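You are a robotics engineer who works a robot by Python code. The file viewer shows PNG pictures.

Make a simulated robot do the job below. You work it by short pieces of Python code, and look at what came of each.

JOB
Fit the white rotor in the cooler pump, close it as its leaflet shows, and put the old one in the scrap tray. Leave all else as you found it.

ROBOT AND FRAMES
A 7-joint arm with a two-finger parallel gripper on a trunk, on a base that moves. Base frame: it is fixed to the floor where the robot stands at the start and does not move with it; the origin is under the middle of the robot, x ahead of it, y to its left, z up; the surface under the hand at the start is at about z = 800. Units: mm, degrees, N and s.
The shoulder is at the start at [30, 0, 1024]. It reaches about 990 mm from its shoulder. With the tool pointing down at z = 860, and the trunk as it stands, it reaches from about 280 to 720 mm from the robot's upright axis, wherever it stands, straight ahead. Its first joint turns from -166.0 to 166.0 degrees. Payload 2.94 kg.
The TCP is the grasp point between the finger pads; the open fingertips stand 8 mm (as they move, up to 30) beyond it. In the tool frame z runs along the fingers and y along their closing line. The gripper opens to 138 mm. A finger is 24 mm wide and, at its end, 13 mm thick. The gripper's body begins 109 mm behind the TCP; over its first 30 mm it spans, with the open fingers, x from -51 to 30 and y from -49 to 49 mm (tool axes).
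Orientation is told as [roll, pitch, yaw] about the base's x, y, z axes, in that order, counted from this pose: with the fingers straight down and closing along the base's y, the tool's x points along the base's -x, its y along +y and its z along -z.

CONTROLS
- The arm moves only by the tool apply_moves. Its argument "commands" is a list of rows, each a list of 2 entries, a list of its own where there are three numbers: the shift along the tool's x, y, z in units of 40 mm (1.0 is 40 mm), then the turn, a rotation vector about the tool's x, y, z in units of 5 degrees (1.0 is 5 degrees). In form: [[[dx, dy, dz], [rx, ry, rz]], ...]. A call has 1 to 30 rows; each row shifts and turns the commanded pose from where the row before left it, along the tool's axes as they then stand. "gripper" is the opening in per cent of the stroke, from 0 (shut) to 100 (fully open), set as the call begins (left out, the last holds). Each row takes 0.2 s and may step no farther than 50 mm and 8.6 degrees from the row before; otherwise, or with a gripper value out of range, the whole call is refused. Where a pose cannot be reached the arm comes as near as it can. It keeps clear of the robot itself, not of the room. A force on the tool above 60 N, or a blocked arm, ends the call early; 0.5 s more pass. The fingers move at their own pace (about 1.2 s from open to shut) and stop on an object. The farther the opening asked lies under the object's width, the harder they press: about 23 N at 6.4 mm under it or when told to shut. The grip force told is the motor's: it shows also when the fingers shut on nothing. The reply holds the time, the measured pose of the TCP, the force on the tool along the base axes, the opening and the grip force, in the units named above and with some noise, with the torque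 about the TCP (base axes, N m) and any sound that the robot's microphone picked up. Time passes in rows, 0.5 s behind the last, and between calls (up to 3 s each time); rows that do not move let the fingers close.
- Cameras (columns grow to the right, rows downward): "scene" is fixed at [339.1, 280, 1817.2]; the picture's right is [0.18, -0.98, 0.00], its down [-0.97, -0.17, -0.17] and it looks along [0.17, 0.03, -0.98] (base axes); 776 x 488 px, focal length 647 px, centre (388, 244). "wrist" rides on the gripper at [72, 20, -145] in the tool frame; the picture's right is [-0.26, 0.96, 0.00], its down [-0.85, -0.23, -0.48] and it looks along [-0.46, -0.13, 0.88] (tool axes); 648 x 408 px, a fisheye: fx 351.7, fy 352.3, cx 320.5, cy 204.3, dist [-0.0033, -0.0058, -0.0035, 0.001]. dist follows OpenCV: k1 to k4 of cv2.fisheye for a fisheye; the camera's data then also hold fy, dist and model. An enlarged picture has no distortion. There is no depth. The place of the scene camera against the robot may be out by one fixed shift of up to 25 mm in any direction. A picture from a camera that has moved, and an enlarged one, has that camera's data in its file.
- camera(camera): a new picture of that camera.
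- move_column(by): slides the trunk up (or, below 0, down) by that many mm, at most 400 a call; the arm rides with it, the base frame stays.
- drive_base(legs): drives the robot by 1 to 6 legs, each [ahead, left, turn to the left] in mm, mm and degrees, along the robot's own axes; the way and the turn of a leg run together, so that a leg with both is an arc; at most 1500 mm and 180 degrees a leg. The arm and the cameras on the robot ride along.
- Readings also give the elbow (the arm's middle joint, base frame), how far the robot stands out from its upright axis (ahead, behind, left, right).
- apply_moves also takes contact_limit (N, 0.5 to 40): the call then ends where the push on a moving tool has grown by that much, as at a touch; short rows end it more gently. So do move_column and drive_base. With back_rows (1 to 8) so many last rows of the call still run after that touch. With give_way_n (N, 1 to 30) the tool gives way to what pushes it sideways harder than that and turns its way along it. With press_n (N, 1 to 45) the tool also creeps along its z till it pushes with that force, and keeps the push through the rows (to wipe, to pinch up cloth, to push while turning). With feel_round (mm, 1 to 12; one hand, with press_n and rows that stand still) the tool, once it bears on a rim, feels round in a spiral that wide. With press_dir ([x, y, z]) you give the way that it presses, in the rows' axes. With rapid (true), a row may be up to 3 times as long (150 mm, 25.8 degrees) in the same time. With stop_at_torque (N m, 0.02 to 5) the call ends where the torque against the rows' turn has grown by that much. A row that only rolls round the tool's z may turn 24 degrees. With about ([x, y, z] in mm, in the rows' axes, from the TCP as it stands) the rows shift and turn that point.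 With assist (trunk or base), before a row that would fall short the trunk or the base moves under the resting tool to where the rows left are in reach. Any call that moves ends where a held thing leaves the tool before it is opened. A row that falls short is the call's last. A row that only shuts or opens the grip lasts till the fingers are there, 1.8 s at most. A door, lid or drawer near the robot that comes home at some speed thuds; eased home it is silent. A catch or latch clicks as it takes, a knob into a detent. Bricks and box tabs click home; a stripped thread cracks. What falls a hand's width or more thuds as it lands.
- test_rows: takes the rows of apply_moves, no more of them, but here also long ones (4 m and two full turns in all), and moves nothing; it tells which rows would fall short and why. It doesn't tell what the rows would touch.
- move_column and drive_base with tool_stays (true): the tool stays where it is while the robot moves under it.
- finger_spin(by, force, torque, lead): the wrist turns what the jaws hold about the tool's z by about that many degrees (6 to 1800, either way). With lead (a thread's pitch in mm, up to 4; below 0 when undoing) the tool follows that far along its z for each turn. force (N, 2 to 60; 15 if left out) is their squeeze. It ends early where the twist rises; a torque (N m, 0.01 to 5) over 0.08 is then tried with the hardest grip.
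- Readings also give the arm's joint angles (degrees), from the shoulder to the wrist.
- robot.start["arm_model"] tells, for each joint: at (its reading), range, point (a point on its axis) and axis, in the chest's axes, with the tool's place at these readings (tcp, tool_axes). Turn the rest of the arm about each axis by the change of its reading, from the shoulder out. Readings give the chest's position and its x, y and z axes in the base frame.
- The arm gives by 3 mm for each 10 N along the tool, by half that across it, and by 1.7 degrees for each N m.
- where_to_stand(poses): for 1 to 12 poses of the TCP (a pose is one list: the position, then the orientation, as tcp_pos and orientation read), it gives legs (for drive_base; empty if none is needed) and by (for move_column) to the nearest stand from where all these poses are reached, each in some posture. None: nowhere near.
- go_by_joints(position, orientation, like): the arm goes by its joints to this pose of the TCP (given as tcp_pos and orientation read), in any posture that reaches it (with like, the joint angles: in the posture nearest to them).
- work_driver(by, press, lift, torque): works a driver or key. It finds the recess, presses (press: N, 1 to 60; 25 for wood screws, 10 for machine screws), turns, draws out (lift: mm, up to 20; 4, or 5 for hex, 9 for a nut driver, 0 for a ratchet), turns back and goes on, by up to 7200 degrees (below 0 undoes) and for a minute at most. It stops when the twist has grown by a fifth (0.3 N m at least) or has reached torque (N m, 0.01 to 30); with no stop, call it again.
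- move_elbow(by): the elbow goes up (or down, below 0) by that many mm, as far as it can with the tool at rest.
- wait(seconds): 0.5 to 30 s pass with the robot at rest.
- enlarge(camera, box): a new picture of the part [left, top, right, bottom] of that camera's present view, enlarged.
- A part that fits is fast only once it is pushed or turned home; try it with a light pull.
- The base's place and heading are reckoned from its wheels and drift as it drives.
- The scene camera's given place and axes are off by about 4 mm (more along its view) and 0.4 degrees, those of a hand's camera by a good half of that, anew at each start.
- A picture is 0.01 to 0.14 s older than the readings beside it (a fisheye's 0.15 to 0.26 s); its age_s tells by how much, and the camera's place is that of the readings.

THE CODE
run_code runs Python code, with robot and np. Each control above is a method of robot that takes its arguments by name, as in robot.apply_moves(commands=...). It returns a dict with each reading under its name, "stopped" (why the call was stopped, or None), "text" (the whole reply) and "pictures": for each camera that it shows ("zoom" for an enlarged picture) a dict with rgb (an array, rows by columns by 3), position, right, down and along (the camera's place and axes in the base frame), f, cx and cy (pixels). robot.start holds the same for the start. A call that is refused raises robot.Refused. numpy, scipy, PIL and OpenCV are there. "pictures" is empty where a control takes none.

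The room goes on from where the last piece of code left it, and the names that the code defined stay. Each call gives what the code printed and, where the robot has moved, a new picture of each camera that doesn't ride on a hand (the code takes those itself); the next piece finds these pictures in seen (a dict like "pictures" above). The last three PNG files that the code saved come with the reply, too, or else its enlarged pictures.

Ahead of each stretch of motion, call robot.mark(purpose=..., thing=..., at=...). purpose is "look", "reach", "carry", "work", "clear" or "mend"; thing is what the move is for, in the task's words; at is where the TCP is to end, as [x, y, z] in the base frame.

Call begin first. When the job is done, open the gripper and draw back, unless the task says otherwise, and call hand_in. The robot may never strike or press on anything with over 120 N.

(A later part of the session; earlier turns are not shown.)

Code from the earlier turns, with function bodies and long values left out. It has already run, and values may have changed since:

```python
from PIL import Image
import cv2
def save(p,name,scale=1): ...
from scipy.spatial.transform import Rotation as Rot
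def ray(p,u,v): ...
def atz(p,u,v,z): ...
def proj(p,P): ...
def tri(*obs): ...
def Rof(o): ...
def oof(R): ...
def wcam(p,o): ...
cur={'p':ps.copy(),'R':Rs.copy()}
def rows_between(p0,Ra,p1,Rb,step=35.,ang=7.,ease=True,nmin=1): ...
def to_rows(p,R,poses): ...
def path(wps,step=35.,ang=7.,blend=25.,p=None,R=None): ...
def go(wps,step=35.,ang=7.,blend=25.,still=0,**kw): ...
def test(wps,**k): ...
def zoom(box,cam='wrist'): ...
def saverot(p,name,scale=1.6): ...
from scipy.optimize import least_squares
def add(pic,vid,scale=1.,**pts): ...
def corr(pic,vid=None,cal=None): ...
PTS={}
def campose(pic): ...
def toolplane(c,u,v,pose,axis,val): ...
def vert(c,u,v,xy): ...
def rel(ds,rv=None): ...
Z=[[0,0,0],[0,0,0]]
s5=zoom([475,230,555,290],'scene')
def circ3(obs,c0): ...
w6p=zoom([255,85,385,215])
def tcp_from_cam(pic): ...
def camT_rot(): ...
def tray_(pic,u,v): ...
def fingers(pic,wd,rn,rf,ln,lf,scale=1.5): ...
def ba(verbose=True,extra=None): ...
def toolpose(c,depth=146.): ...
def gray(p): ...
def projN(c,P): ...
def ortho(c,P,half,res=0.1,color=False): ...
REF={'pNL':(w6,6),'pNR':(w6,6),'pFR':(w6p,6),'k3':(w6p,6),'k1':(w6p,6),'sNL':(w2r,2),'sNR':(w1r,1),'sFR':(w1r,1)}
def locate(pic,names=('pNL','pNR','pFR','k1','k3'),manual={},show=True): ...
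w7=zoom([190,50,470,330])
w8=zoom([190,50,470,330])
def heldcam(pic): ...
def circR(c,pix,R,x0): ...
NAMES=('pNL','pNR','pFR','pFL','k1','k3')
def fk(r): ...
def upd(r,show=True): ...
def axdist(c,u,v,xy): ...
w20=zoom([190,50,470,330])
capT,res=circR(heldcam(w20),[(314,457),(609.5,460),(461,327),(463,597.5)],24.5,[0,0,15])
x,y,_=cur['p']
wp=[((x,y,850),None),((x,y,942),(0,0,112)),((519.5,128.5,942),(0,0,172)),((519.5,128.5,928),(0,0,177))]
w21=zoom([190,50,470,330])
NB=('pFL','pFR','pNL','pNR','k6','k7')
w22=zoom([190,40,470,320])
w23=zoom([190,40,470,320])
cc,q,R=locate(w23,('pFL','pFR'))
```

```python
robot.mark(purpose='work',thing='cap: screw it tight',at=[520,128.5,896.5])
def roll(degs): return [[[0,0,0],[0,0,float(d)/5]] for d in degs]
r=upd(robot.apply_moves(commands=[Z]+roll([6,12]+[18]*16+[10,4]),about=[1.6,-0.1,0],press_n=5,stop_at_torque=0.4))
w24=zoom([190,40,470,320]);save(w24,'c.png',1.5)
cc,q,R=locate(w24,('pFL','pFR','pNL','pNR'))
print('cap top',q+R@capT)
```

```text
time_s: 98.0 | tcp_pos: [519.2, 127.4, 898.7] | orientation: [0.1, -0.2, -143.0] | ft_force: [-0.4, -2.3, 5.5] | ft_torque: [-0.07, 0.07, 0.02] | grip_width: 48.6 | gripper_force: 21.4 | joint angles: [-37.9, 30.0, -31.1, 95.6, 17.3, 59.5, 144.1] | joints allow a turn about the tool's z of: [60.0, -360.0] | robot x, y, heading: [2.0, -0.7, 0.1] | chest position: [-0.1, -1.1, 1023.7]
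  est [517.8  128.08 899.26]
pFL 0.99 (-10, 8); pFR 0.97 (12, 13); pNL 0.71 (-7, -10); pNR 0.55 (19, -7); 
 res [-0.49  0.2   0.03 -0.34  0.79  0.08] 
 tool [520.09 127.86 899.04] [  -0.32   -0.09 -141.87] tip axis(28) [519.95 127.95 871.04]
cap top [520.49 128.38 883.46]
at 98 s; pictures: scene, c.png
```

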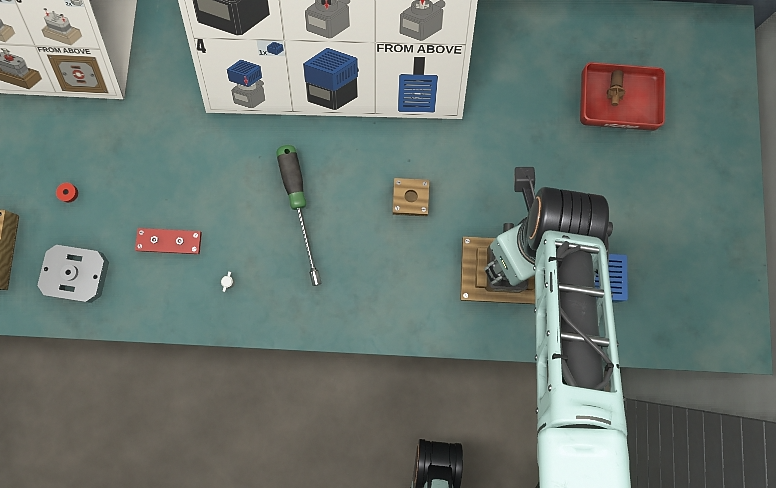

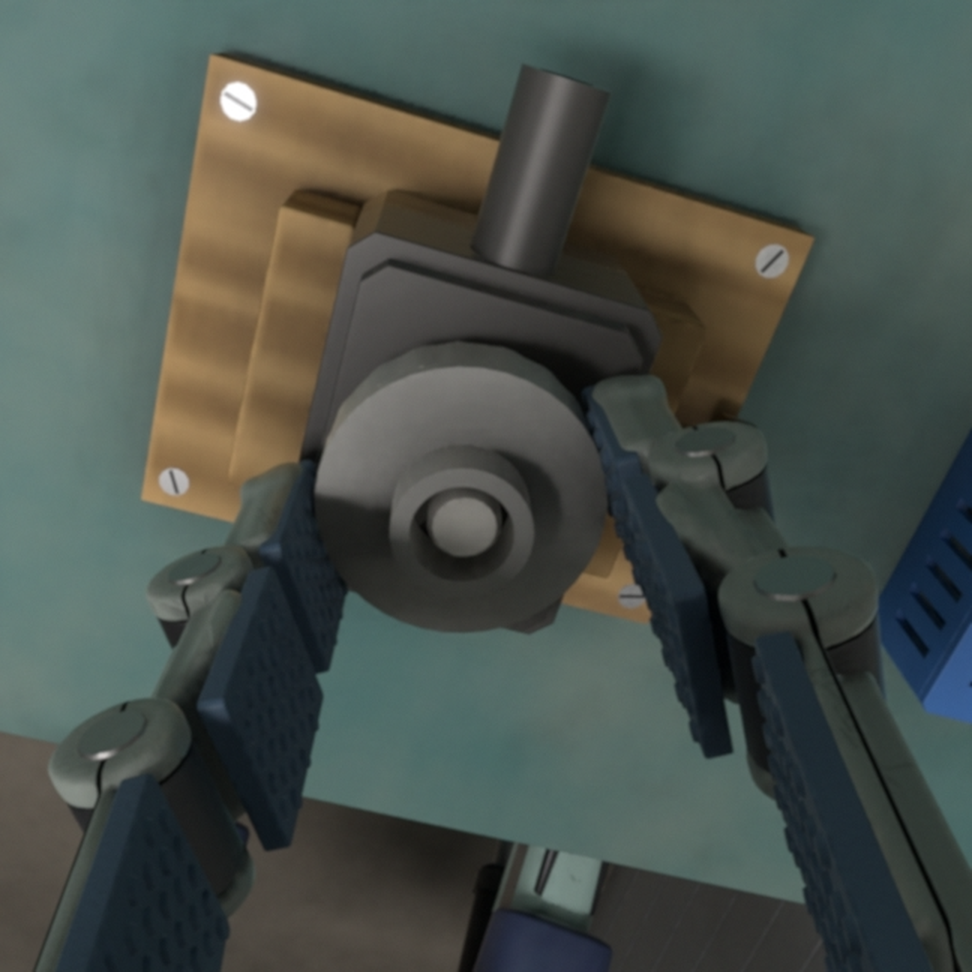

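```python
r=upd(robot.apply_moves(commands=[Z,[[0,0,-1.6/40],[0,0,-1.2]]]+roll([-14]+[-22]*11+[-13,-5])+[Z],about=[1.6,-0.1,0],gripper=43))
w25=zoom([190,40,470,320]);cc,q,R=locate(w25,('pFL','pFR','pNL','pNR'))
print('axis',q+R@[0.6,0,20])
if np.linalg.norm((q+R@[0.6,0,20])[:2]-[520.1,128.5])<2 and 897.5<q[2]<902:
    r=upd(robot.apply_moves(commands=[Z],gripper=0))
    w25=zoom([190,40,470,320])
save(w25,'c.png',1.5)
```

```text
time_s: 102.1 | tcp_pos: [518.0, 131.2, 897.5] | orientation: [0.4, 0.0, 137.1] | ft_force: [1.3, -0.2, 1.1] | ft_torque: [-0.03, 0.03, -0.02] | grip_width: 58.5 | gripper_force: 0.1 | joint angles: [6.1, 29.6, 28.4, 95.5, -16.1, 59.3, -109.6] | joints allow a turn about the tool's z of: [340.0, -90.0] | robot x, y, heading: [2.0, -0.7, 0.1] | chest position: [0.4, -0.9, 1023.6]
  est [517.94 130.74 898.47]
pFL 0.91 (-9, -9); pFR 0.9 (-12, -11); pNL 0.79 (-9, -10); pNR 0.92 (-10, -10); 
 res [-0.33  0.18  0.63  0.07 -0.11 -0.13 -0.03 -0.15] 
 tool [519.13 130.   898.33] [  0.45   0.03 137.23] tip axis(28) [518.99 129.83 870.33]
axis [519.48 129.47 878.33]
time_s: 103.3 | tcp_pos: [518.8, 131.0, 897.1] | orientation: [0.5, 0.0, 137.1] | ft_force: [0.7, -0.2, 0.4] | mean force: [0.18, -0.21, -0.07] | ft_torque: [0.03, 0.01, 0.01] | grip_width: 48.8 | gripper_force: 22.6 | joint angles: [6.0, 29.6, 28.4, 95.5, -16.1, 59.3, -109.6] | joints allow a turn about the tool's z of: [340.0, -90.0] | robot x, y, heading: [2.0, -0.7, 0.1] | chest position: [0.3, -0.9, 1023.6]
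  est [517.61 131.59 898.47]
at 103 s; pictures: scene, c.png
```

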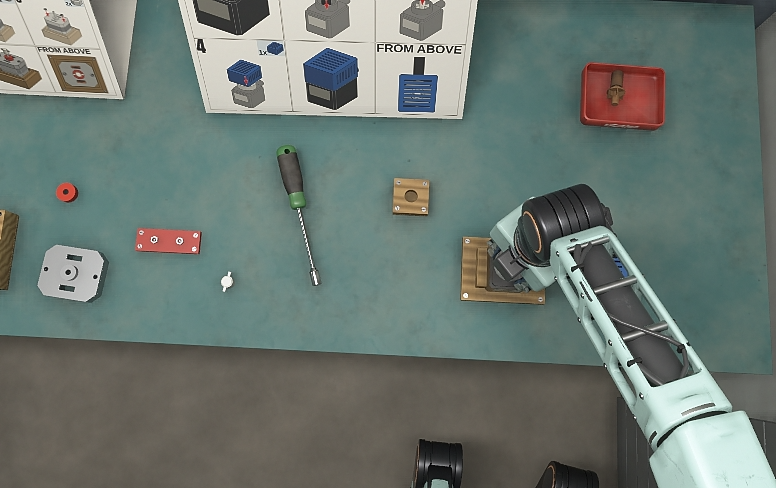

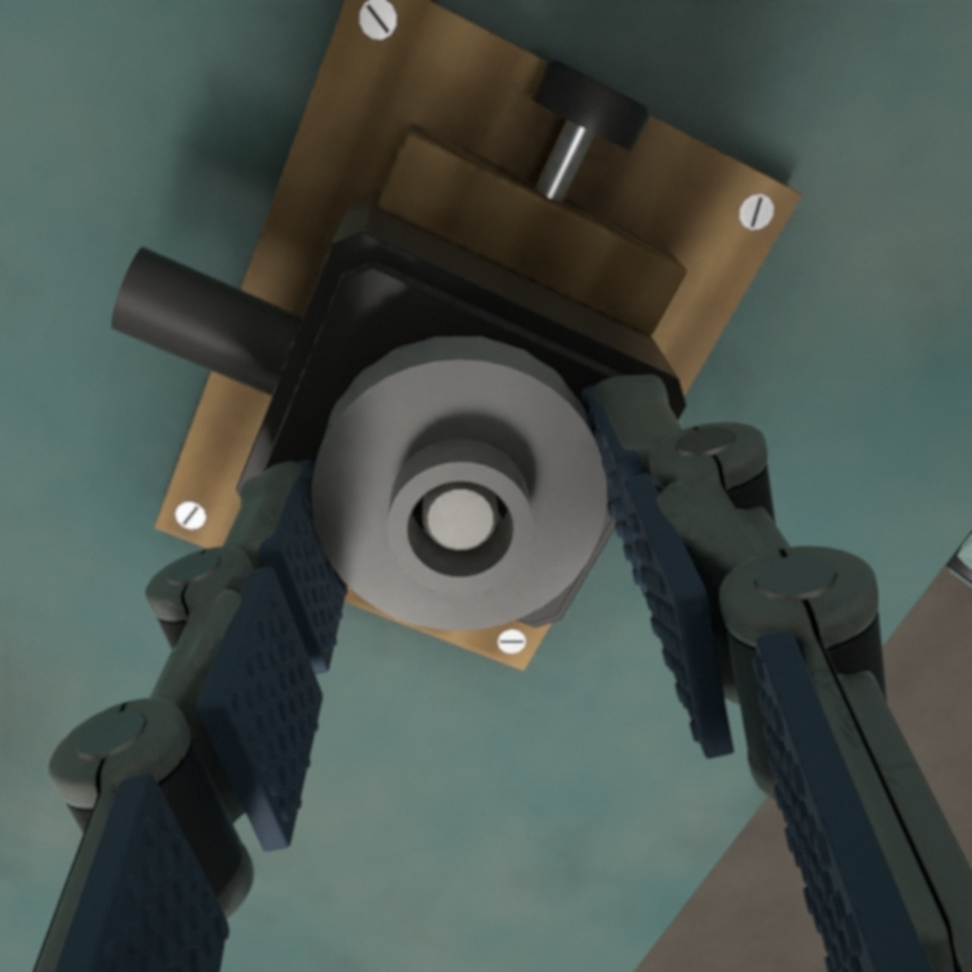

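```python
capT2,res=circR(heldcam(w25),[(312,492),(608,494),(460,359),(461,629)],24.5,[0,0,15]);print(capT2,res)
r=upd(robot.apply_moves(commands=roll([6,12]+[18]*8+[12,8]+[5]*18),about=[float(capT2[0]+0.9),-0.1,0],press_n=3,stop_at_torque=0.6))
w26=zoom([190,40,470,320]);save(w26,'c.png',1.5)
cc,q,R=locate(w26,('pFL','pFR','pNL','pNR'))
print('cap top',q+R@capT2)
```

```text
[ 2.35  0.09 14.72] [ 0.04  0.04 -0.04 -0.03]
time_s: 109.9 | tcp_pos: [519.9, 125.6, 894.4] | orientation: [0.1, 0.0, -101.9] | ft_force: [0.3, 0.4, 0.0] | ft_torque: [0.0, 0.0, -0.15] | grip_width: 48.6 | gripper_force: 21.6 | joint angles: [-30.7, 28.5, -21.6, 96.1, 12.0, 57.6, 107.0] | joints allow a turn about the tool's z of: [100.0, -330.0] | robot x, y, heading: [2.0, -0.7, 0.1] | chest position: [0.3, -0.9, 1023.5] | stopped in row 25: the torque grew by the amount asked; the commanded pose is now the measured one
  est [519.37 125.83 894.98]
pFL 0.45 (-13, 1); pFR 0.36 (-23, 3); pNL 0.78 (-14, -2); pNR 0.69 (-16, 1); 
 res [-0.05  0.05] 
 tool [520.02 127.05 894.3 ] [   0.09   -0.02 -101.82] tip axis(28) [520.06 127.03 866.3 ]
cap top [520.62 129.32 879.58]
at 110 s; pictures: scene, c.png
```

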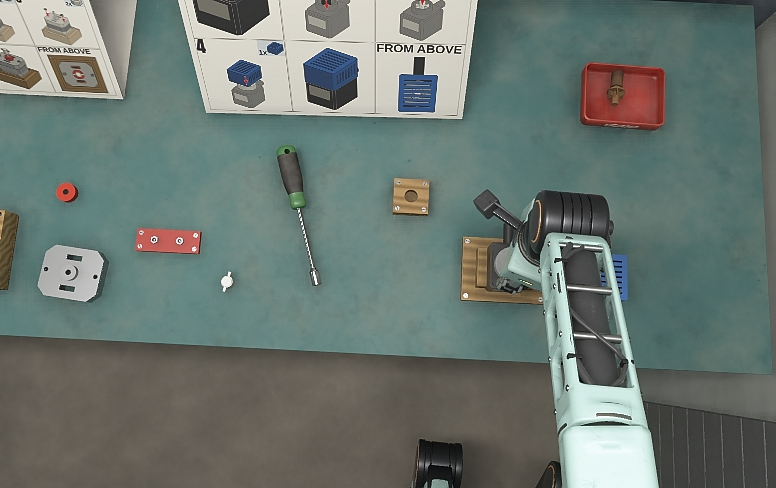

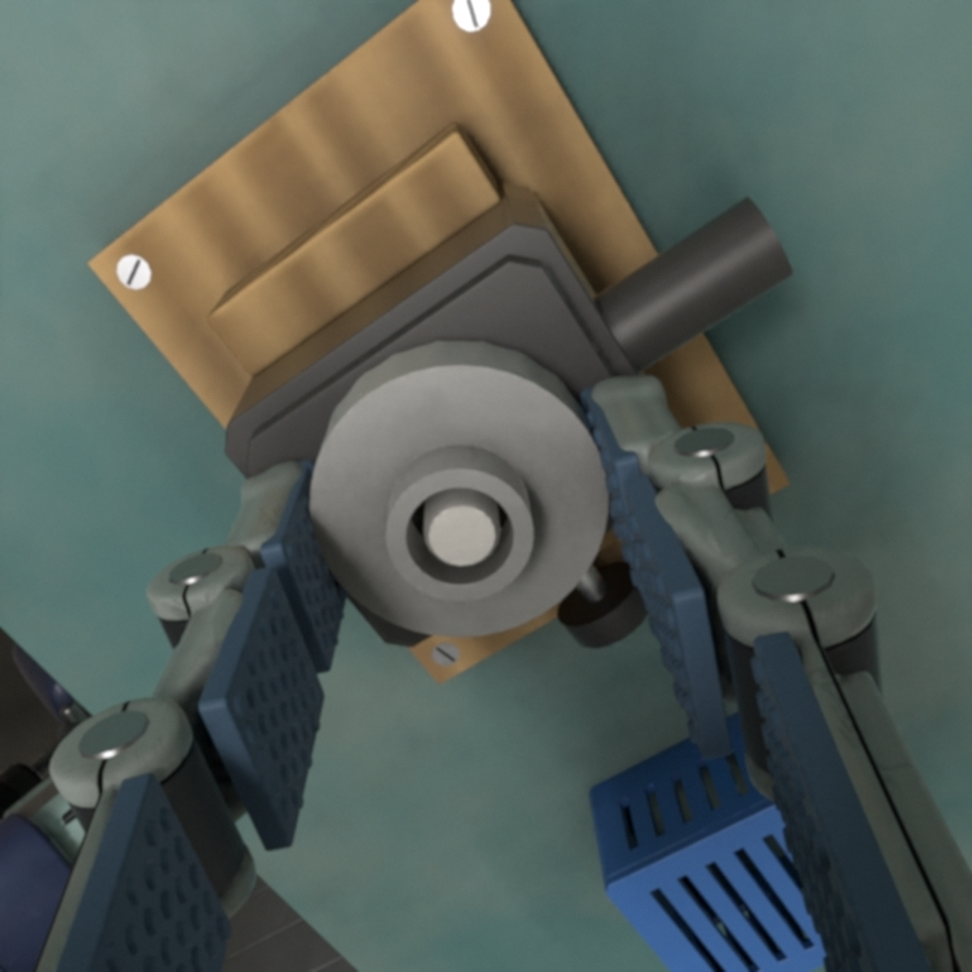

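```python
from scipy.ndimage import map_coordinates,gaussian_filter1d
def edgefit(c,x0,R,angs=None,span=0.9,fixR=True,sign=0):
    """subpixel fit of a horizontal circle of radius R; x0=(x,y,z)"""
    g=cv2.GaussianBlur(gray(c),(0,0),0.8);x=np.array(x0,float)
    angs=np.radians(np.arange(0,360,3)) if angs is None else np.radians(angs)
    for it in range(3):
        pix=[]
        for a in angs:
            rr=R+np.linspace(-span,span,61);P=np.stack([x[0]+rr*np.cos(a),x[1]+rr*np.sin(a),np.full(61,x[2])],-1);uv=projN(c,P)
            if uv.min()<2 or uv[:,0].max()>g.shape[1]-2 or uv[:,1].max()>g.shape[0]-2: continue
            pr=map_coordinates(g,[uv[:,1]-.5,uv[:,0]-.5],order=3);d=np.abs(gaussian_filter1d(pr,2,order=1));k=d.argmax()
            if 3<k<57 and abs(pr[min(60,k+12)]-pr[max(0,k-12)])>12: pix.append(uv[k])
        s=least_squares(lambda y:[np.linalg.norm(atz(c,u,v,y[2])[:2]-y[:2])-R for u,v in pix],x,loss='soft_l1',f_scale=0.05);x=s.x
    return x,len(pix),round(float(np.median(np.abs(s.fun))),3)
for n,p_,x0 in(('w24',w24,capT),('w25',w25,capT2),('w26',w26,[1.9,0,14])): print(n,edgefit(heldcam(p_),x0,24.5))
c26,q,R=locate(w26,(),manual=dict(pNL=(134,272),pFL=(472,12.5),pNR=(446,655)))
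print('now',edgefit(c26,[520.3,128.8,880.5],24.5))
c7,_,_=locate(w7,NAMES,show=False);print('before',edgefit(c7,[520,128.5,880.5],24.5))
c25,_,_=locate(w25,('pFL','pFR','pNL','pNR'),show=False);print('mid',edgefit(c25,[520,128.5,883.5],24.5))
ims=[]
for p_ in (w25,w26):
    a=gray(p_)[210:300,195:420];a=np.clip((a-np.percentile(a,2))/(np.percentile(a,98)-np.percentile(a,2)),0,1)*255
    ims.append(cv2.resize(a,None,fx=5,fy=5,interpolation=cv2.INTER_CUBIC))
Image.fromarray(np.clip(np.vstack(ims),0,255).astype(np.uint8)).save('a.png')
w26z=zoom([265,120,385,240]);save(w26z,'c.png',1.5)
```

```text
w24 (array([ 0.63, -0.17, 16.3 ]), 92, 0.032)
w25 (array([ 2.36, -0.05, 14.29]), 105, 0.059)
w26 (array([ 2.09, -0.13, 12.45]), 104, 0.032)

 res [ 0.25  0.69  0.03 -0.43 -0.55  0.  ] 
 tool [520.   127.26 894.38] [   0.09   -0.01 -101.82] tip axis(28) [520.04 127.24 866.38]
now (array([520.31, 129.32, 881.91]), 105, 0.032)
before (array([519.77, 128.6 , 881.73]), 86, 0.031)
mid (array([520.42, 128.51, 883.32]), 103, 0.034)
at 110 s; pictures: a.png, c.png
```

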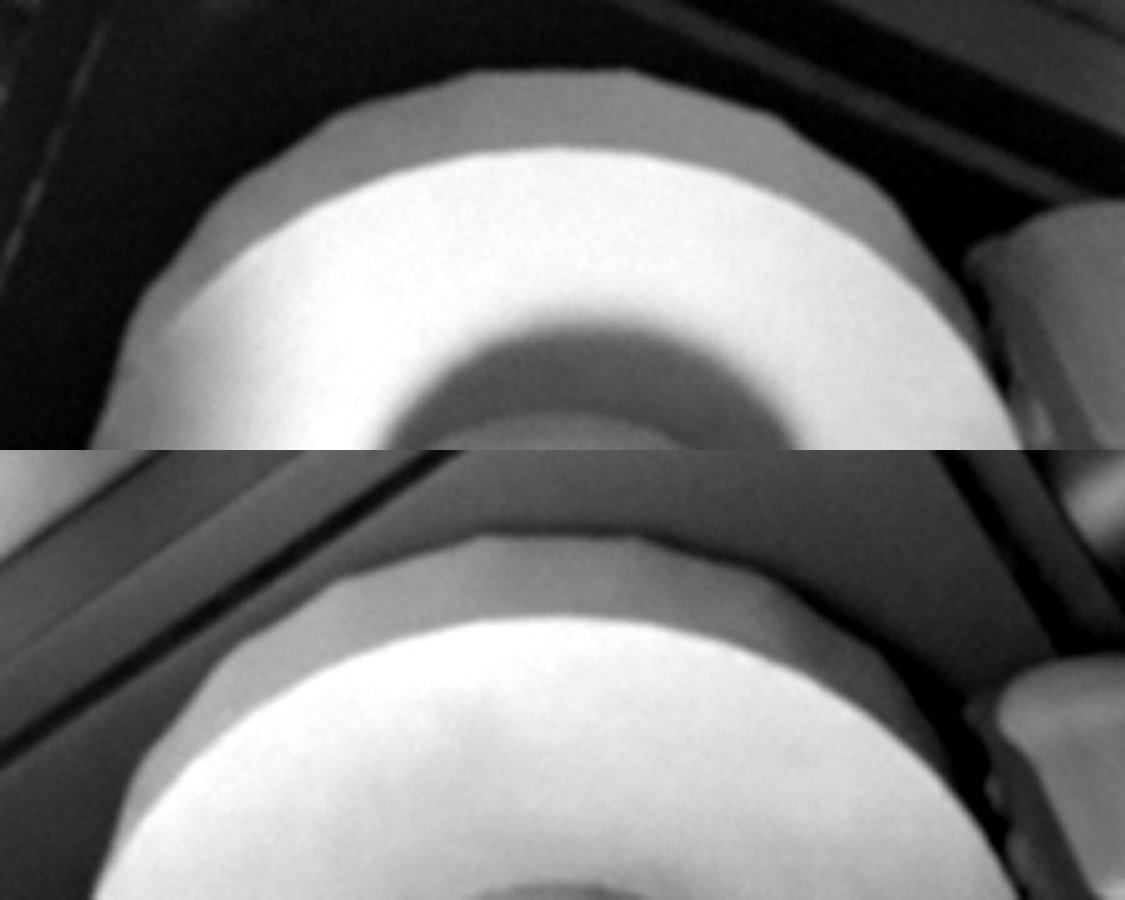

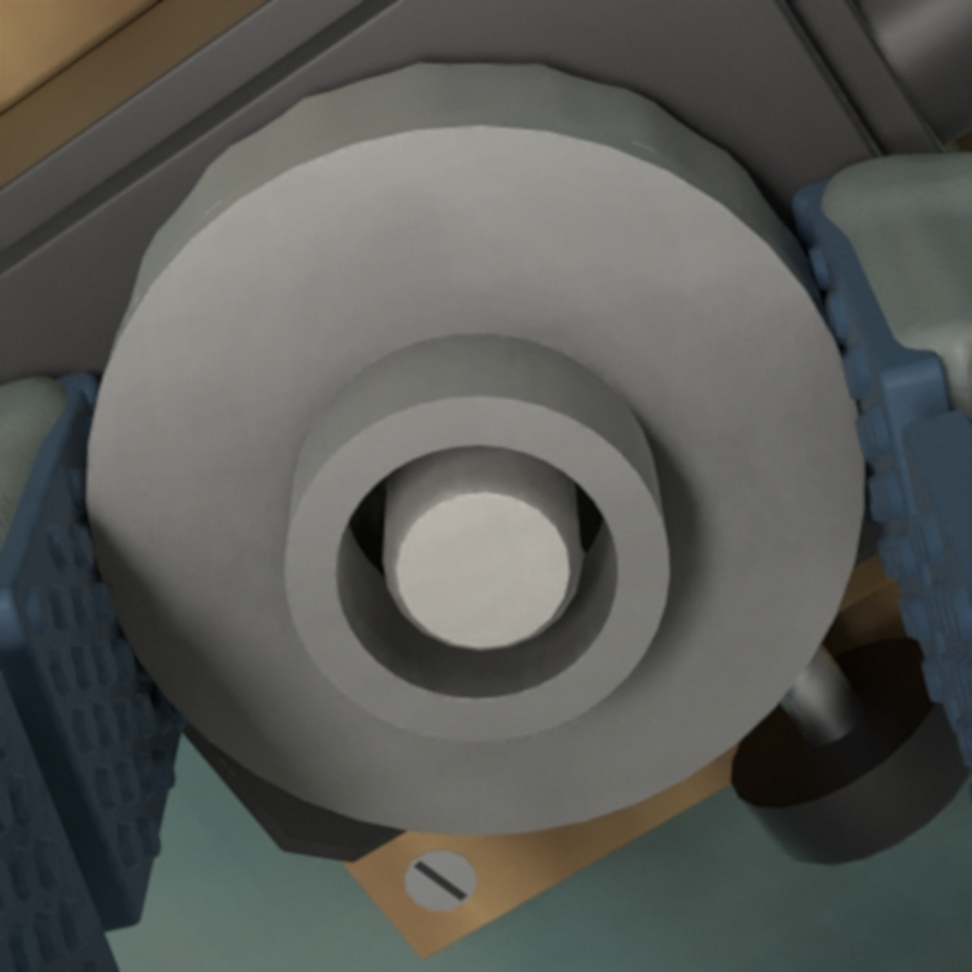

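```python
def skirt(c,ctr,zb):
    g=cv2.GaussianBlur(gray(c),(0,0),0.8)
    a0=np.degrees(np.arctan2(c['position'][1]-ctr[1],c['position'][0]-ctr[0]))
    A=np.arange(a0-42,a0+42,0.5);rr=np.linspace(23.3,26,82);out=[]
    for a in np.radians(A):
        uv=projN(c,np.stack([ctr[0]+rr*np.cos(a),ctr[1]+rr*np.sin(a),np.full(len(rr),zb)],-1))
        pr=map_coordinates(g,[uv[:,1]-.5,uv[:,0]-.5],order=3);out.append(rr[np.abs(gaussian_filter1d(pr,2.5,order=1)).argmax()])
    out=np.array(out);res=out-np.polyval(np.polyfit(A-a0,out,3),A-a0)
    sp={n:np.sum(np.clip(res,-.3,.3)*np.exp(1j*n*np.radians(A)))/len(A) for n in (16,18,20,22,24)}
    return round(out.mean(),2),{n:(round(abs(v),3),round(np.degrees(np.angle(v))/n%(360/n),1)) for n,v in sp.items()}
def samecam(c,pic):
    d=dict(c);d.update({k:pic[k] for k in('rgb','f','cx','cy')});return d
for n,c,x0 in (('start',corr(w6p,6),[520,128.5,881]),('start7',c7,[520,128.5,881]),('undone',corr(w8,8),[520,128,890]),('mid',c25,[520,128.5,883]),('now',c26,[520.3,129,881.5]),('nowz',samecam(c26,w26z),[520.3,129,881.5])):
    x,_,_=edgefit(c,x0,24.5);print(n,x,skirt(c,x,x[2]-14.5))
print('tips: pads end at',[ (lambda od:(od[0]+od[1]*(11.6-od[0][0])/od[1][0]))(ray(heldcam(w26z),u/1.5,v/1.5)) for u,v in((793,190),(97,373))])
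```

```text
start [519.9  128.5  881.35] (np.float64(24.27), {16: (np.float64(0.034), np.float64(17.7)), 18: (np.float64(0.063), np.float64(17.1)), 20: (np.float64(0.067), np.float64(15.3)), 22: (np.float64(0.032), np.float64(12.9)), 24: (np.float64(0.021), np.float64(6.9))})
start7 [519.77 128.6  881.73] (np.float64(24.3), {16: (np.float64(0.052), np.float64(21.3)), 18: (np.float64(0.095), np.float64(19.7)), 20: (np.float64(0.088), np.float64(17.9)), 22: (np.float64(0.033), np.float64(2.1)), 24: (np.float64(0.069), np.float64(4.9))})
undone [520.11 128.61 891.04] (np.float64(24.31), {16: (np.float64(0.047), np.float64(17.6)), 18: (np.float64(0.065), np.float64(18.1)), 20: (np.float64(0.053), np.float64(17.8)), 22: (np.float64(0.017), np.float64(16.0)), 24: (np.float64(0.029), np.float64(11.8))})
mid [520.42 128.51 883.33] (np.float64(24.28), {16: (np.float64(0.011), np.float64(9.3)), 18: (np.float64(0.025), np.float64(10.1)), 20: (np.float64(0.056), np.float64(4.3)), 22: (np.float64(0.054), np.float64(15.5)), 24: (np.float64(0.021), np.float64(10.1))})
now [520.31 129.32 881.91] (np.float64(24.19), {16: (np.float64(0.013), np.float64(18.9)), 18: (np.float64(0.018), np.float64(12.3)), 20: (np.float64(0.054), np.float64(17.8)), 22: (np.float64(0.057), np.float64(5.6)), 24: (np.float64(0.022), np.float64(10.3))})
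nowz [520.29 129.25 881.71] (np.float64(24.23), {16: (np.float64(0.008), np.float64(18.0)), 18: (np.float64(0.024), np.float64(12.9)), 20: (np.float64(0.058), np.float64(17.8)), 22: (np.float64(0.058), np.float64(5.5)), 24: (np.float64(0.022), np.float64(10.0))})
tips: pads end at [array([11.6 , 23.98, 27.72]), array([ 11.6 , -23.78,  27.15])]
at 110 s; pictures: none, as the robot has not moved
```

```python
robot.mark(purpose='work',thing='cap: snug it and check with a light pull',at=[520,127,896.5])
r=upd(robot.apply_moves(commands=[[[0,0,-0.6/40],[0,0,1.5/5]]]*4+[Z,Z],about=[3.0,-0.1,0]))
w27=zoom([190,30,470,310]);save(w27,'c.png',1.5)
print(edgefit(heldcam(w27),[2,0,13.5],24.5))
```

```text
time_s: 111.1 | tcp_pos: [519.8, 126.1, 894.4] | orientation: [0.1, 0.0, -106.5] | ft_force: [1.1, 0.8, -1.8] | mean force: [0.89, 0.96, -1.41] | ft_torque: [0.02, -0.05, 0.47] | grip_width: 48.6 | gripper_force: 21.6 | joint angles: [-31.5, 28.6, -22.6, 96.2, 12.5, 57.7, 111.3] | joints allow a turn about the tool's z of: [90.0, -340.0] | robot x, y, heading: [2.0, -0.7, 0.1] | chest position: [0.8, -0.7, 1023.5]
  est [519.05 126.03 894.81]
(array([ 1.71, -0.13, 12.49]), 105, 0.057)
at 111 s; pictures: scene, c.png
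```

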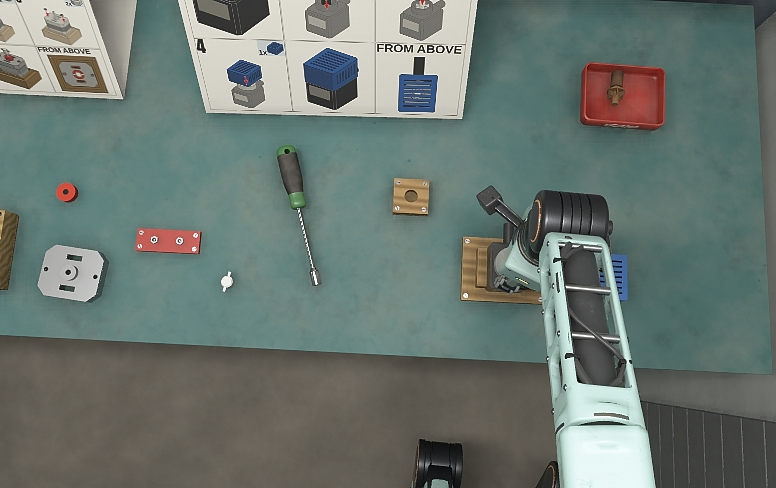

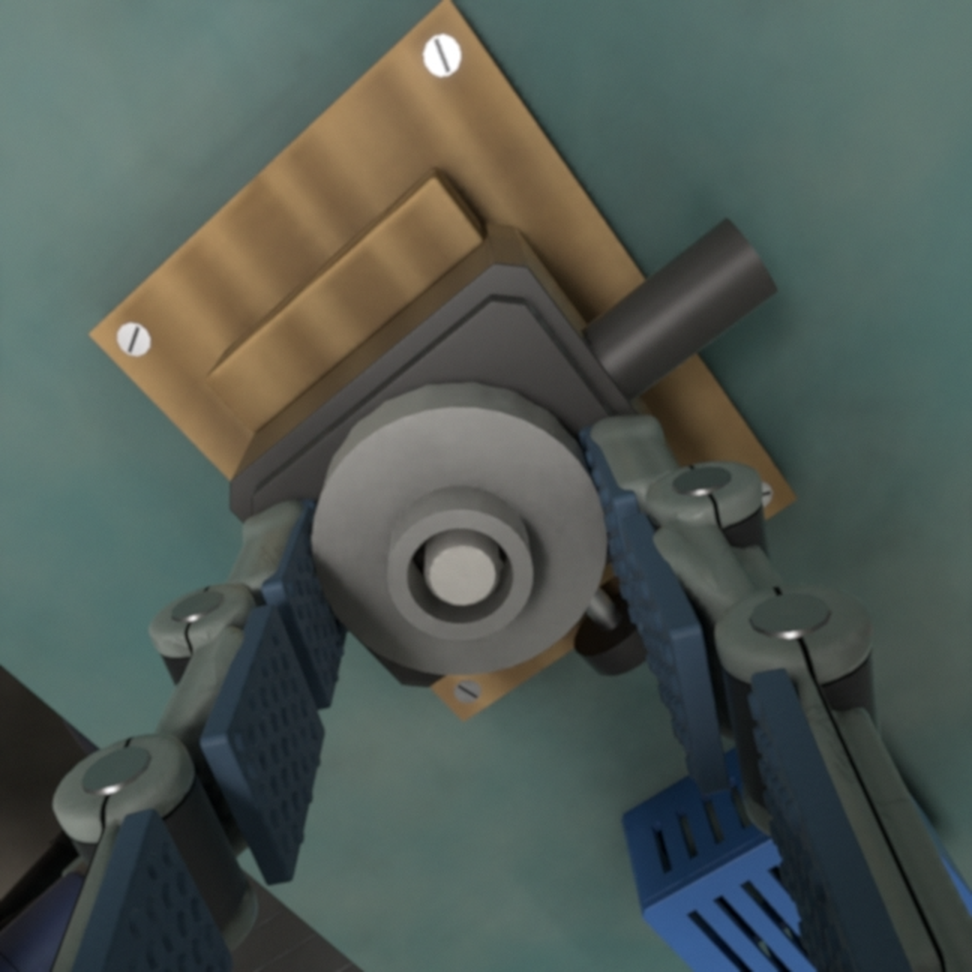

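```python
w27z=zoom([265,120,385,240])
def unwrap(c,ctr,a0):
    A=np.radians(np.arange(a0-55,a0+55,0.1));zz=np.arange(-2,18,0.08)
    AA,ZZ=np.meshgrid(A,zz);P=np.stack([ctr[0]+24.4*np.cos(AA),ctr[1]+24.4*np.sin(AA),ctr[2]+ZZ],-1)
    uv=projN(c,P).astype(np.float32)-.5;a=cv2.remap(gray(c),uv[...,0],uv[...,1],cv2.INTER_CUBIC)
    lo,hi=np.percentile(a[40:],[1,99]);return np.clip((a-lo)/(hi-lo),0,1)*255
ims=[]
for p_,x0 in((w25,[2.36,0,14.3]),(w26z,[2.1,-.1,12.5]),(w27z,[1.7,-.1,12.5])):
    c=heldcam(p_);x=edgefit(c,x0,24.5)[0];print(x);ims.append(unwrap(c,x,14))
Image.fromarray(np.vstack(ims).astype(np.uint8)).save('a.png');save(w27z,'c.png',1.5)
```

```text
[ 2.36 -0.05 14.29]
[ 2.01 -0.14 12.67]
[ 1.65 -0.14 12.66]
at 111 s; pictures: a.png, c.png
```

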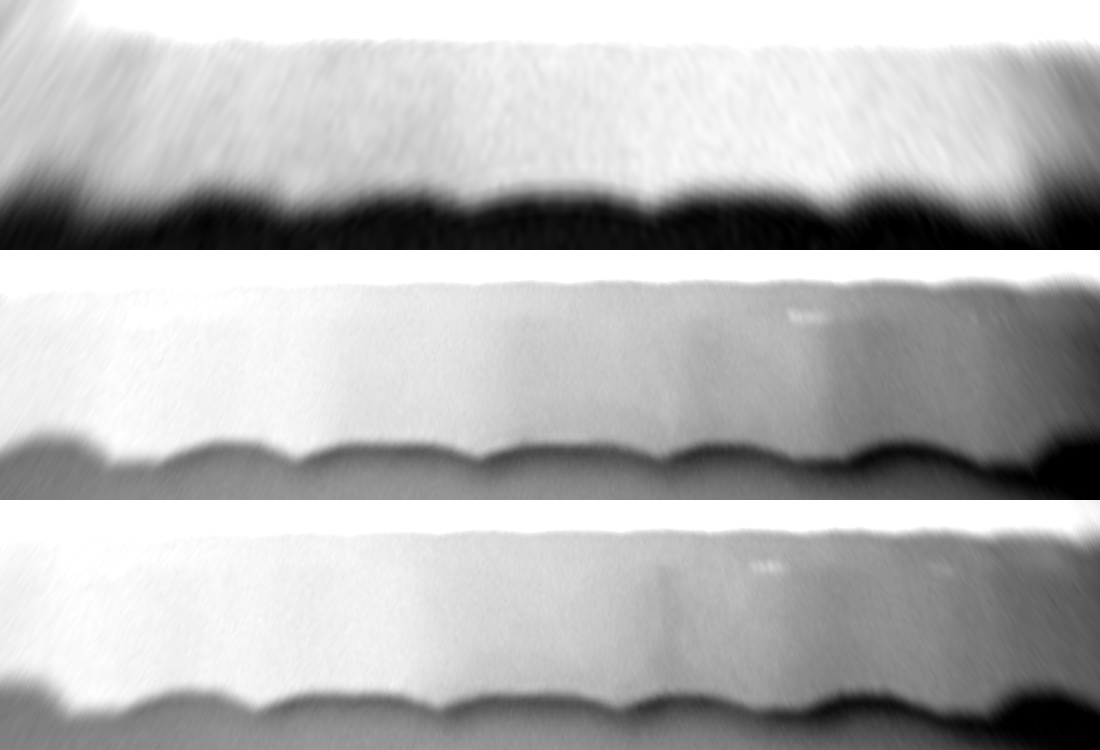

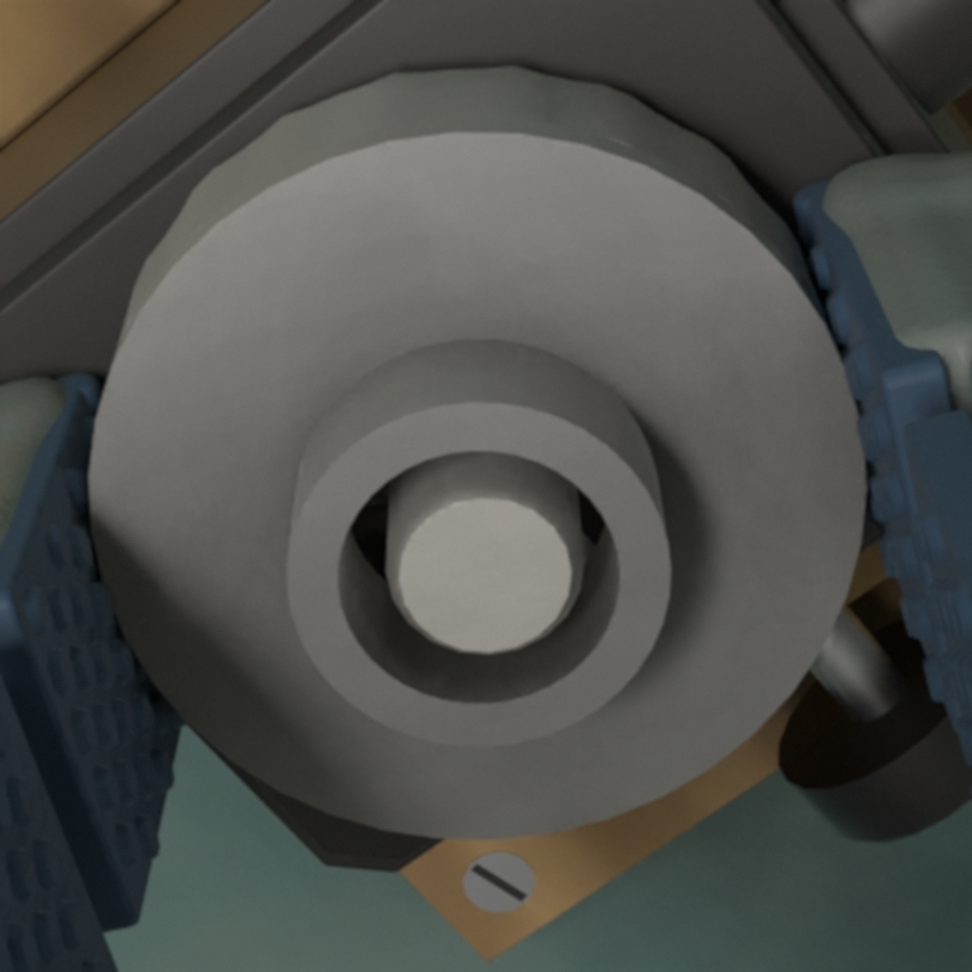

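```python
robot.mark(purpose='clear',thing='cap',at=[520,126,935])
r=upd(robot.apply_moves(commands=[Z],gripper=55))
robot.mark(purpose='reach',thing='strainer',at=[534,-25,838])
x,y,_=cur['p']
wp=[((x,y,912),None),((x,y,945),(0,0,-92)),((533.8,-25,938),(0,0,-12)),((533.8,-25,880),(0,0,7.25))]
test(wp,step=28,ang=8)
r=go(wp,step=28,ang=8,blend=28,still=2)
w28=zoom([190,30,470,310]);save(w28,'c.png',1.5)
s28=zoom([475,230,555,290],'scene');save(s28,'b.png',1.5)
```

```text
time_s: 112.0 | tcp_pos: [520.8, 124.9, 896.5] | orientation: [-0.1, 0.0, -107.6] | ft_force: [-0.6, -0.9, 0.1] | mean force: [-0.3, 0.72, -5.17] | ft_torque: [0.01, 0.0, 0.0] | grip_width: 75.7 | gripper_force: 0.1 | joint angles: [-31.6, 28.5, -22.9, 95.9, 12.5, 58.1, 112.2] | joints allow a turn about the tool's z of: [90.0, -340.0] | robot x, y, heading: [2.0, -0.7, 0.1] | chest position: [0.3, -0.9, 1023.7]
  est [519.51 124.86 897.83]
every row is in reach
time_s: 115.9 | tcp_pos: [533.8, -23.2, 876.4] | orientation: [0.0, 0.0, 7.1] | ft_force: [0.0, 0.1, 0.2] | mean force: [-0.19, 0.09, -0.36] | ft_torque: [0.01, 0.03, -0.01] | grip_width: 75.7 | gripper_force: 0.1 | joint angles: [-0.6, 28.4, -4.3, 97.2, 2.5, 54.6, -11.7] | joints allow a turn about the tool's z of: [230.0, -210.0] | robot x, y, heading: [2.0, -0.7, 0.1] | chest position: [0.2, -0.9, 1023.6]
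  est [533.43 -23.62 877.67]
at 116 s; pictures: scene, c.png, b.png
```

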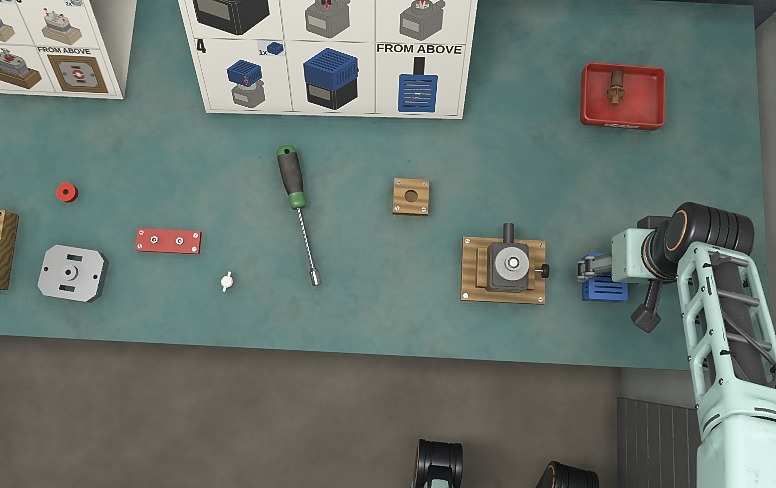

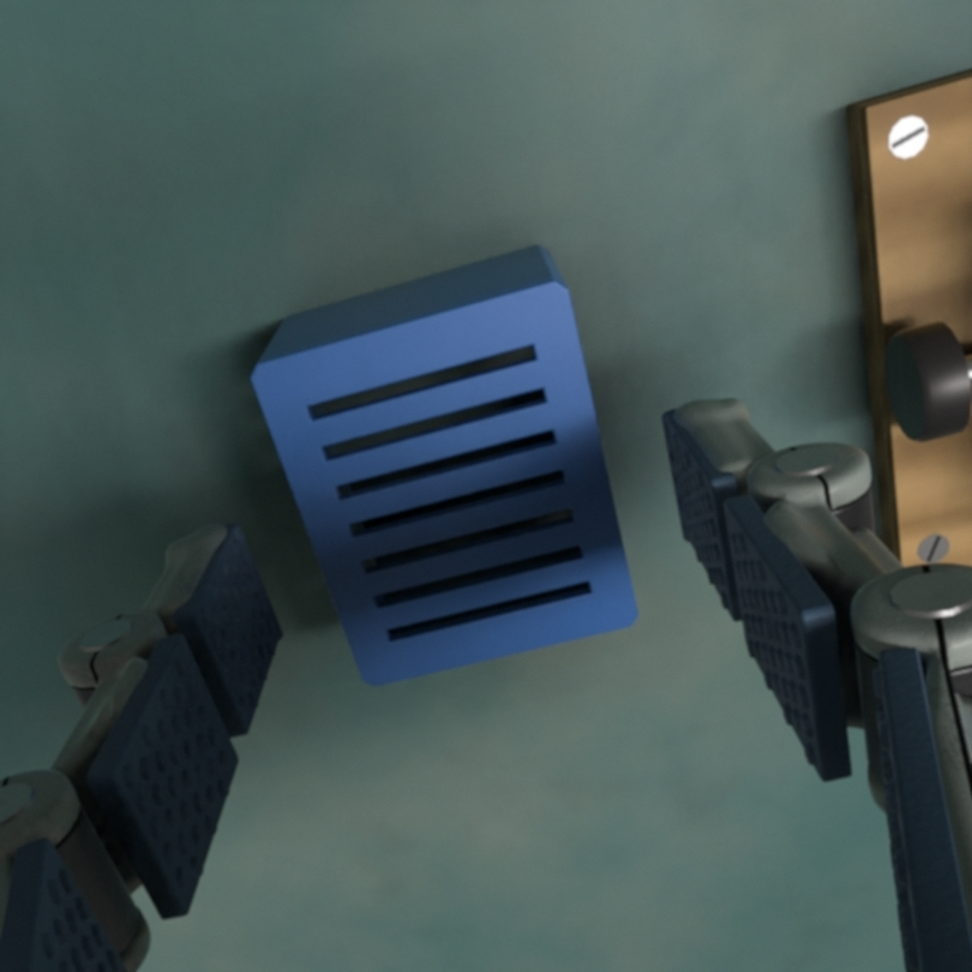

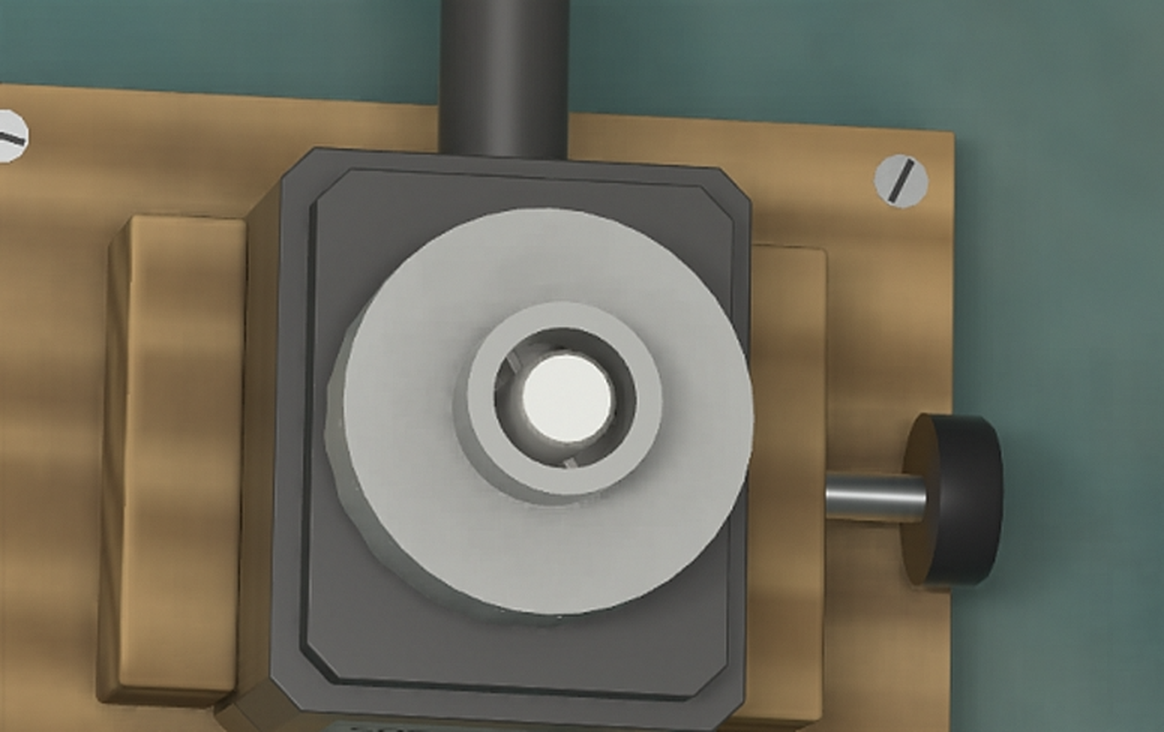

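```python
print('cap then/now',edgefit(corr(s5),[520,128.5,881],24.5),edgefit(corr(s28),[520,128.5,881],24.5))
BN=('bNL','bNR','bFL','bFR');B0=np.array([PTS[k] for k in BN]);bc=B0.mean(0)
def strainer_pose(c,pix,x0):
    def f(x):
        Rz=Rot.from_euler('z',x[3],degrees=True).as_matrix()
        return np.ravel(projN(c,(B0-bc)@Rz.T+x[:3])-np.array(pix)/1.5)
    s=least_squares(f,np.r_[x0,0]);return s.x,np.abs(s.fun).max()
cc,q,R=locate(w28,('pNR','pFR'))
x,e=strainer_pose(cc,[(534,344),(307,407),(592,592),(390,641)],[534,-25,838]);print(x,e,'home',bc)
robot.mark(purpose='reach',thing='strainer',at=[534,-25,838])
r=go([(cur['p']+np.array([x[0]-1.0,x[1],838.6])-q,(0,0,7.3))],step=11,still=1)
r=upd(robot.apply_moves(commands=[Z],gripper=34))
w29=zoom([190,60,470,340]);save(w29,'c.png',1.5)
w29p=zoom([460,30,648,260]);save(w29p,'a.png',1.5)
```

```text
cap then/now (array([519.29, 129.16, 884.55]), 120, 0.027) (array([519.27, 129.18, 884.66]), 120, 0.029)
pNR 0.93 (-4, -2); pFR 0.51 (-10, 1); 
 res [-0.01 -0.02] 
 tool [533.52 -24.32 876.66] [0.02 0.13 7.14] tip axis(28) [533.46 -24.32 848.66]
[534.17 -25.33 837.69   0.02] 0.3160605656457278 home [520.11 128.63 896.78]
time_s: 117.5 | tcp_pos: [534.9, -26.9, 839.7] | orientation: [0.0, 0.1, 7.6] | ft_force: [-0.3, -0.1, -1.1] | ft_torque: [-0.04, 0.06, 0.0] | grip_width: 75.7 | gripper_force: 0.1 | joint angles: [-0.2, 31.5, -3.9, 99.0, 2.7, 49.6, -12.4] | joints allow a turn about the tool's z of: [230.0, -210.0] | robot x, y, heading: [2.0, -0.7, 0.1] | chest position: [0.3, -0.9, 1023.6]
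  est [533.82 -24.33 840.92]
time_s: 118.3 | tcp_pos: [534.9, -26.9, 839.8] | orientation: [0.0, 0.1, 7.6] | ft_force: [0.3, 0.0, 0.5] | mean force: [0.16, -0.14, -0.17] | ft_torque: [-0.01, 0.03, -0.03] | grip_width: 57.9 | gripper_force: 23.2 | joint angles: [-0.2, 31.5, -3.9, 99.0, 2.7, 49.6, -12.4] | joints allow a turn about the tool's z of: [230.0, -210.0] | robot x, y, heading: [2.0, -0.7, 0.1] | chest position: [0.3, -0.9, 1023.6]
  est [533.82 -24.33 840.92]
at 118 s; pictures: scene, c.png, a.png
```

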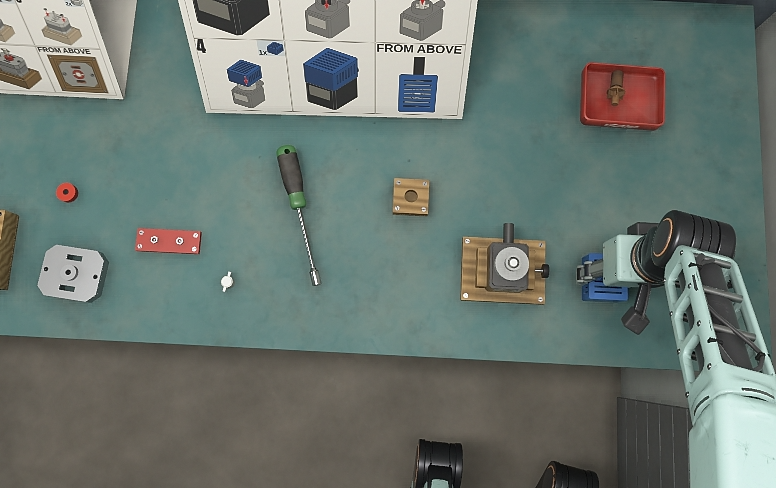

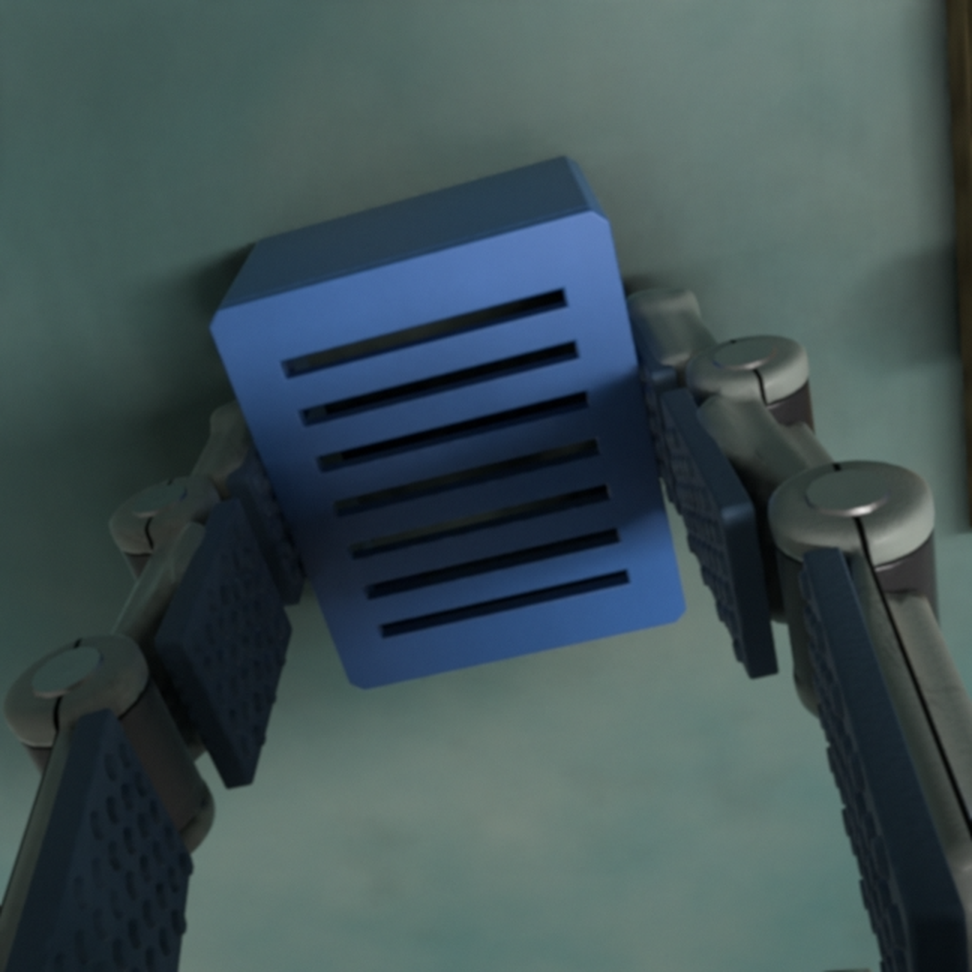

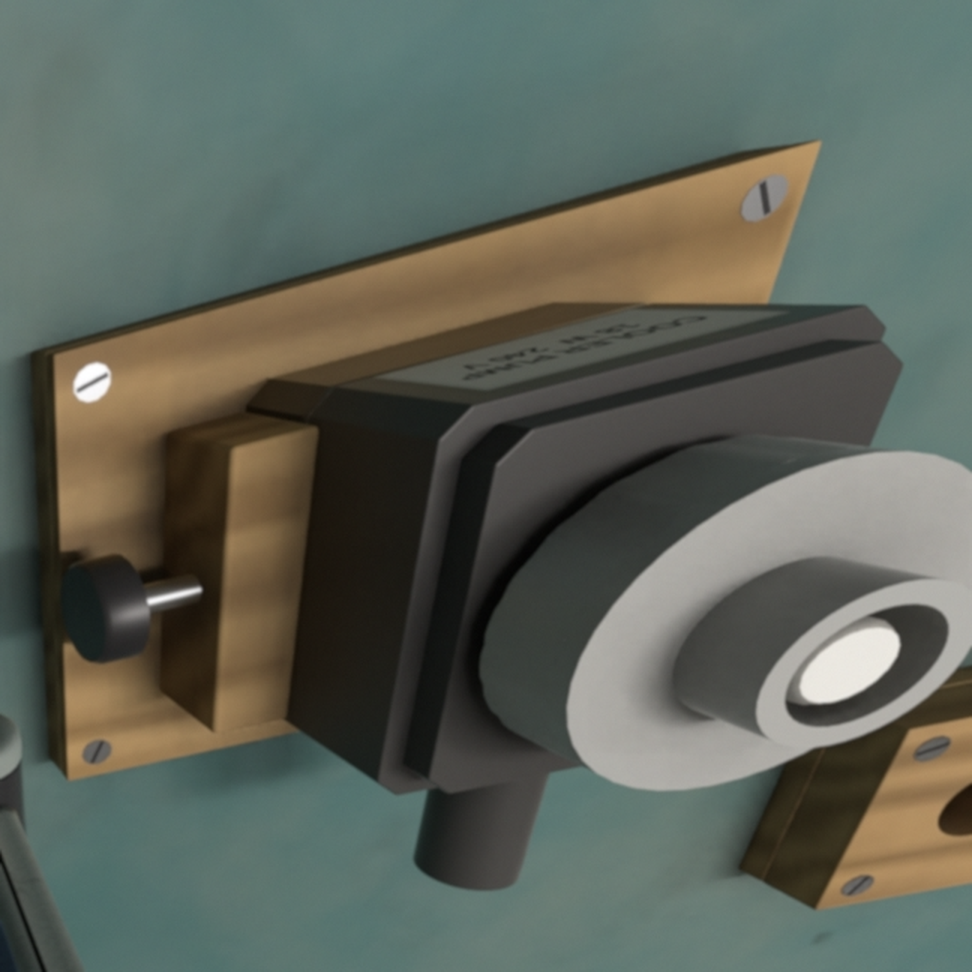

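```python
robot.mark(purpose='carry',thing='strainer onto the pump',at=[520,128.6,898])
x,y,_=cur['p']
r=go([((x,y,952),None),((519.8,128.4,952),(0,0.05,7.3)),((519.8,128.4,928),None)],step=26,blend=25,still=2)
SP=[(565,288),(282,362),(630,582),(383,638)]
w30=zoom([190,60,470,340]);save(w30,'c.png',1.5)
def check():
    wa=zoom([190,35,470,315]);cc,q,R=locate(wa,('pNL','pNR','pFL','pFR'))
    x,e=strainer_pose(samecam(cc,w30),SP,q);print('strainer top',x,e,'bottom',x[:3]+38*R[:,2],'home',bc);return x,q,R
x,q,R=check()
```

```text
time_s: 121.6 | tcp_pos: [521.5, 126.5, 927.4] | orientation: [-0.1, -0.4, 7.0] | ft_force: [-0.3, -0.2, -0.9] | mean force: [0.16, 0.41, -0.42] | ft_torque: [0.02, 0.01, -0.03] | grip_width: 57.9 | gripper_force: 22.8 | joint angles: [-14.8, 24.7, -0.2, 93.9, -0.1, 61.1, 7.7] | joints allow a turn about the tool's z of: [210.0, -220.0] | robot x, y, heading: [2.0, -0.7, 0.1] | chest position: [0.3, -0.9, 1023.6]
  est [519.25 127.34 927.94]
pNL 0.81 (1, -7); pNR 0.98 (1, -1); pFL 0.27 (-40, 39); pFR 0.19 (40, 40); 
 res [-0.19 -0.04  0.17  0.02] 
 tool [519.55 127.44 927.27] [-0.06 -0.24  7.  ] tip axis(28) [519.66 127.42 899.27]
strainer top [520.37 127.57 925.58  -0.52] 0.35265683129486547 bottom [520.53 127.55 887.58] home [520.11 128.63 896.78]
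at 122 s; pictures: scene, c.png
```

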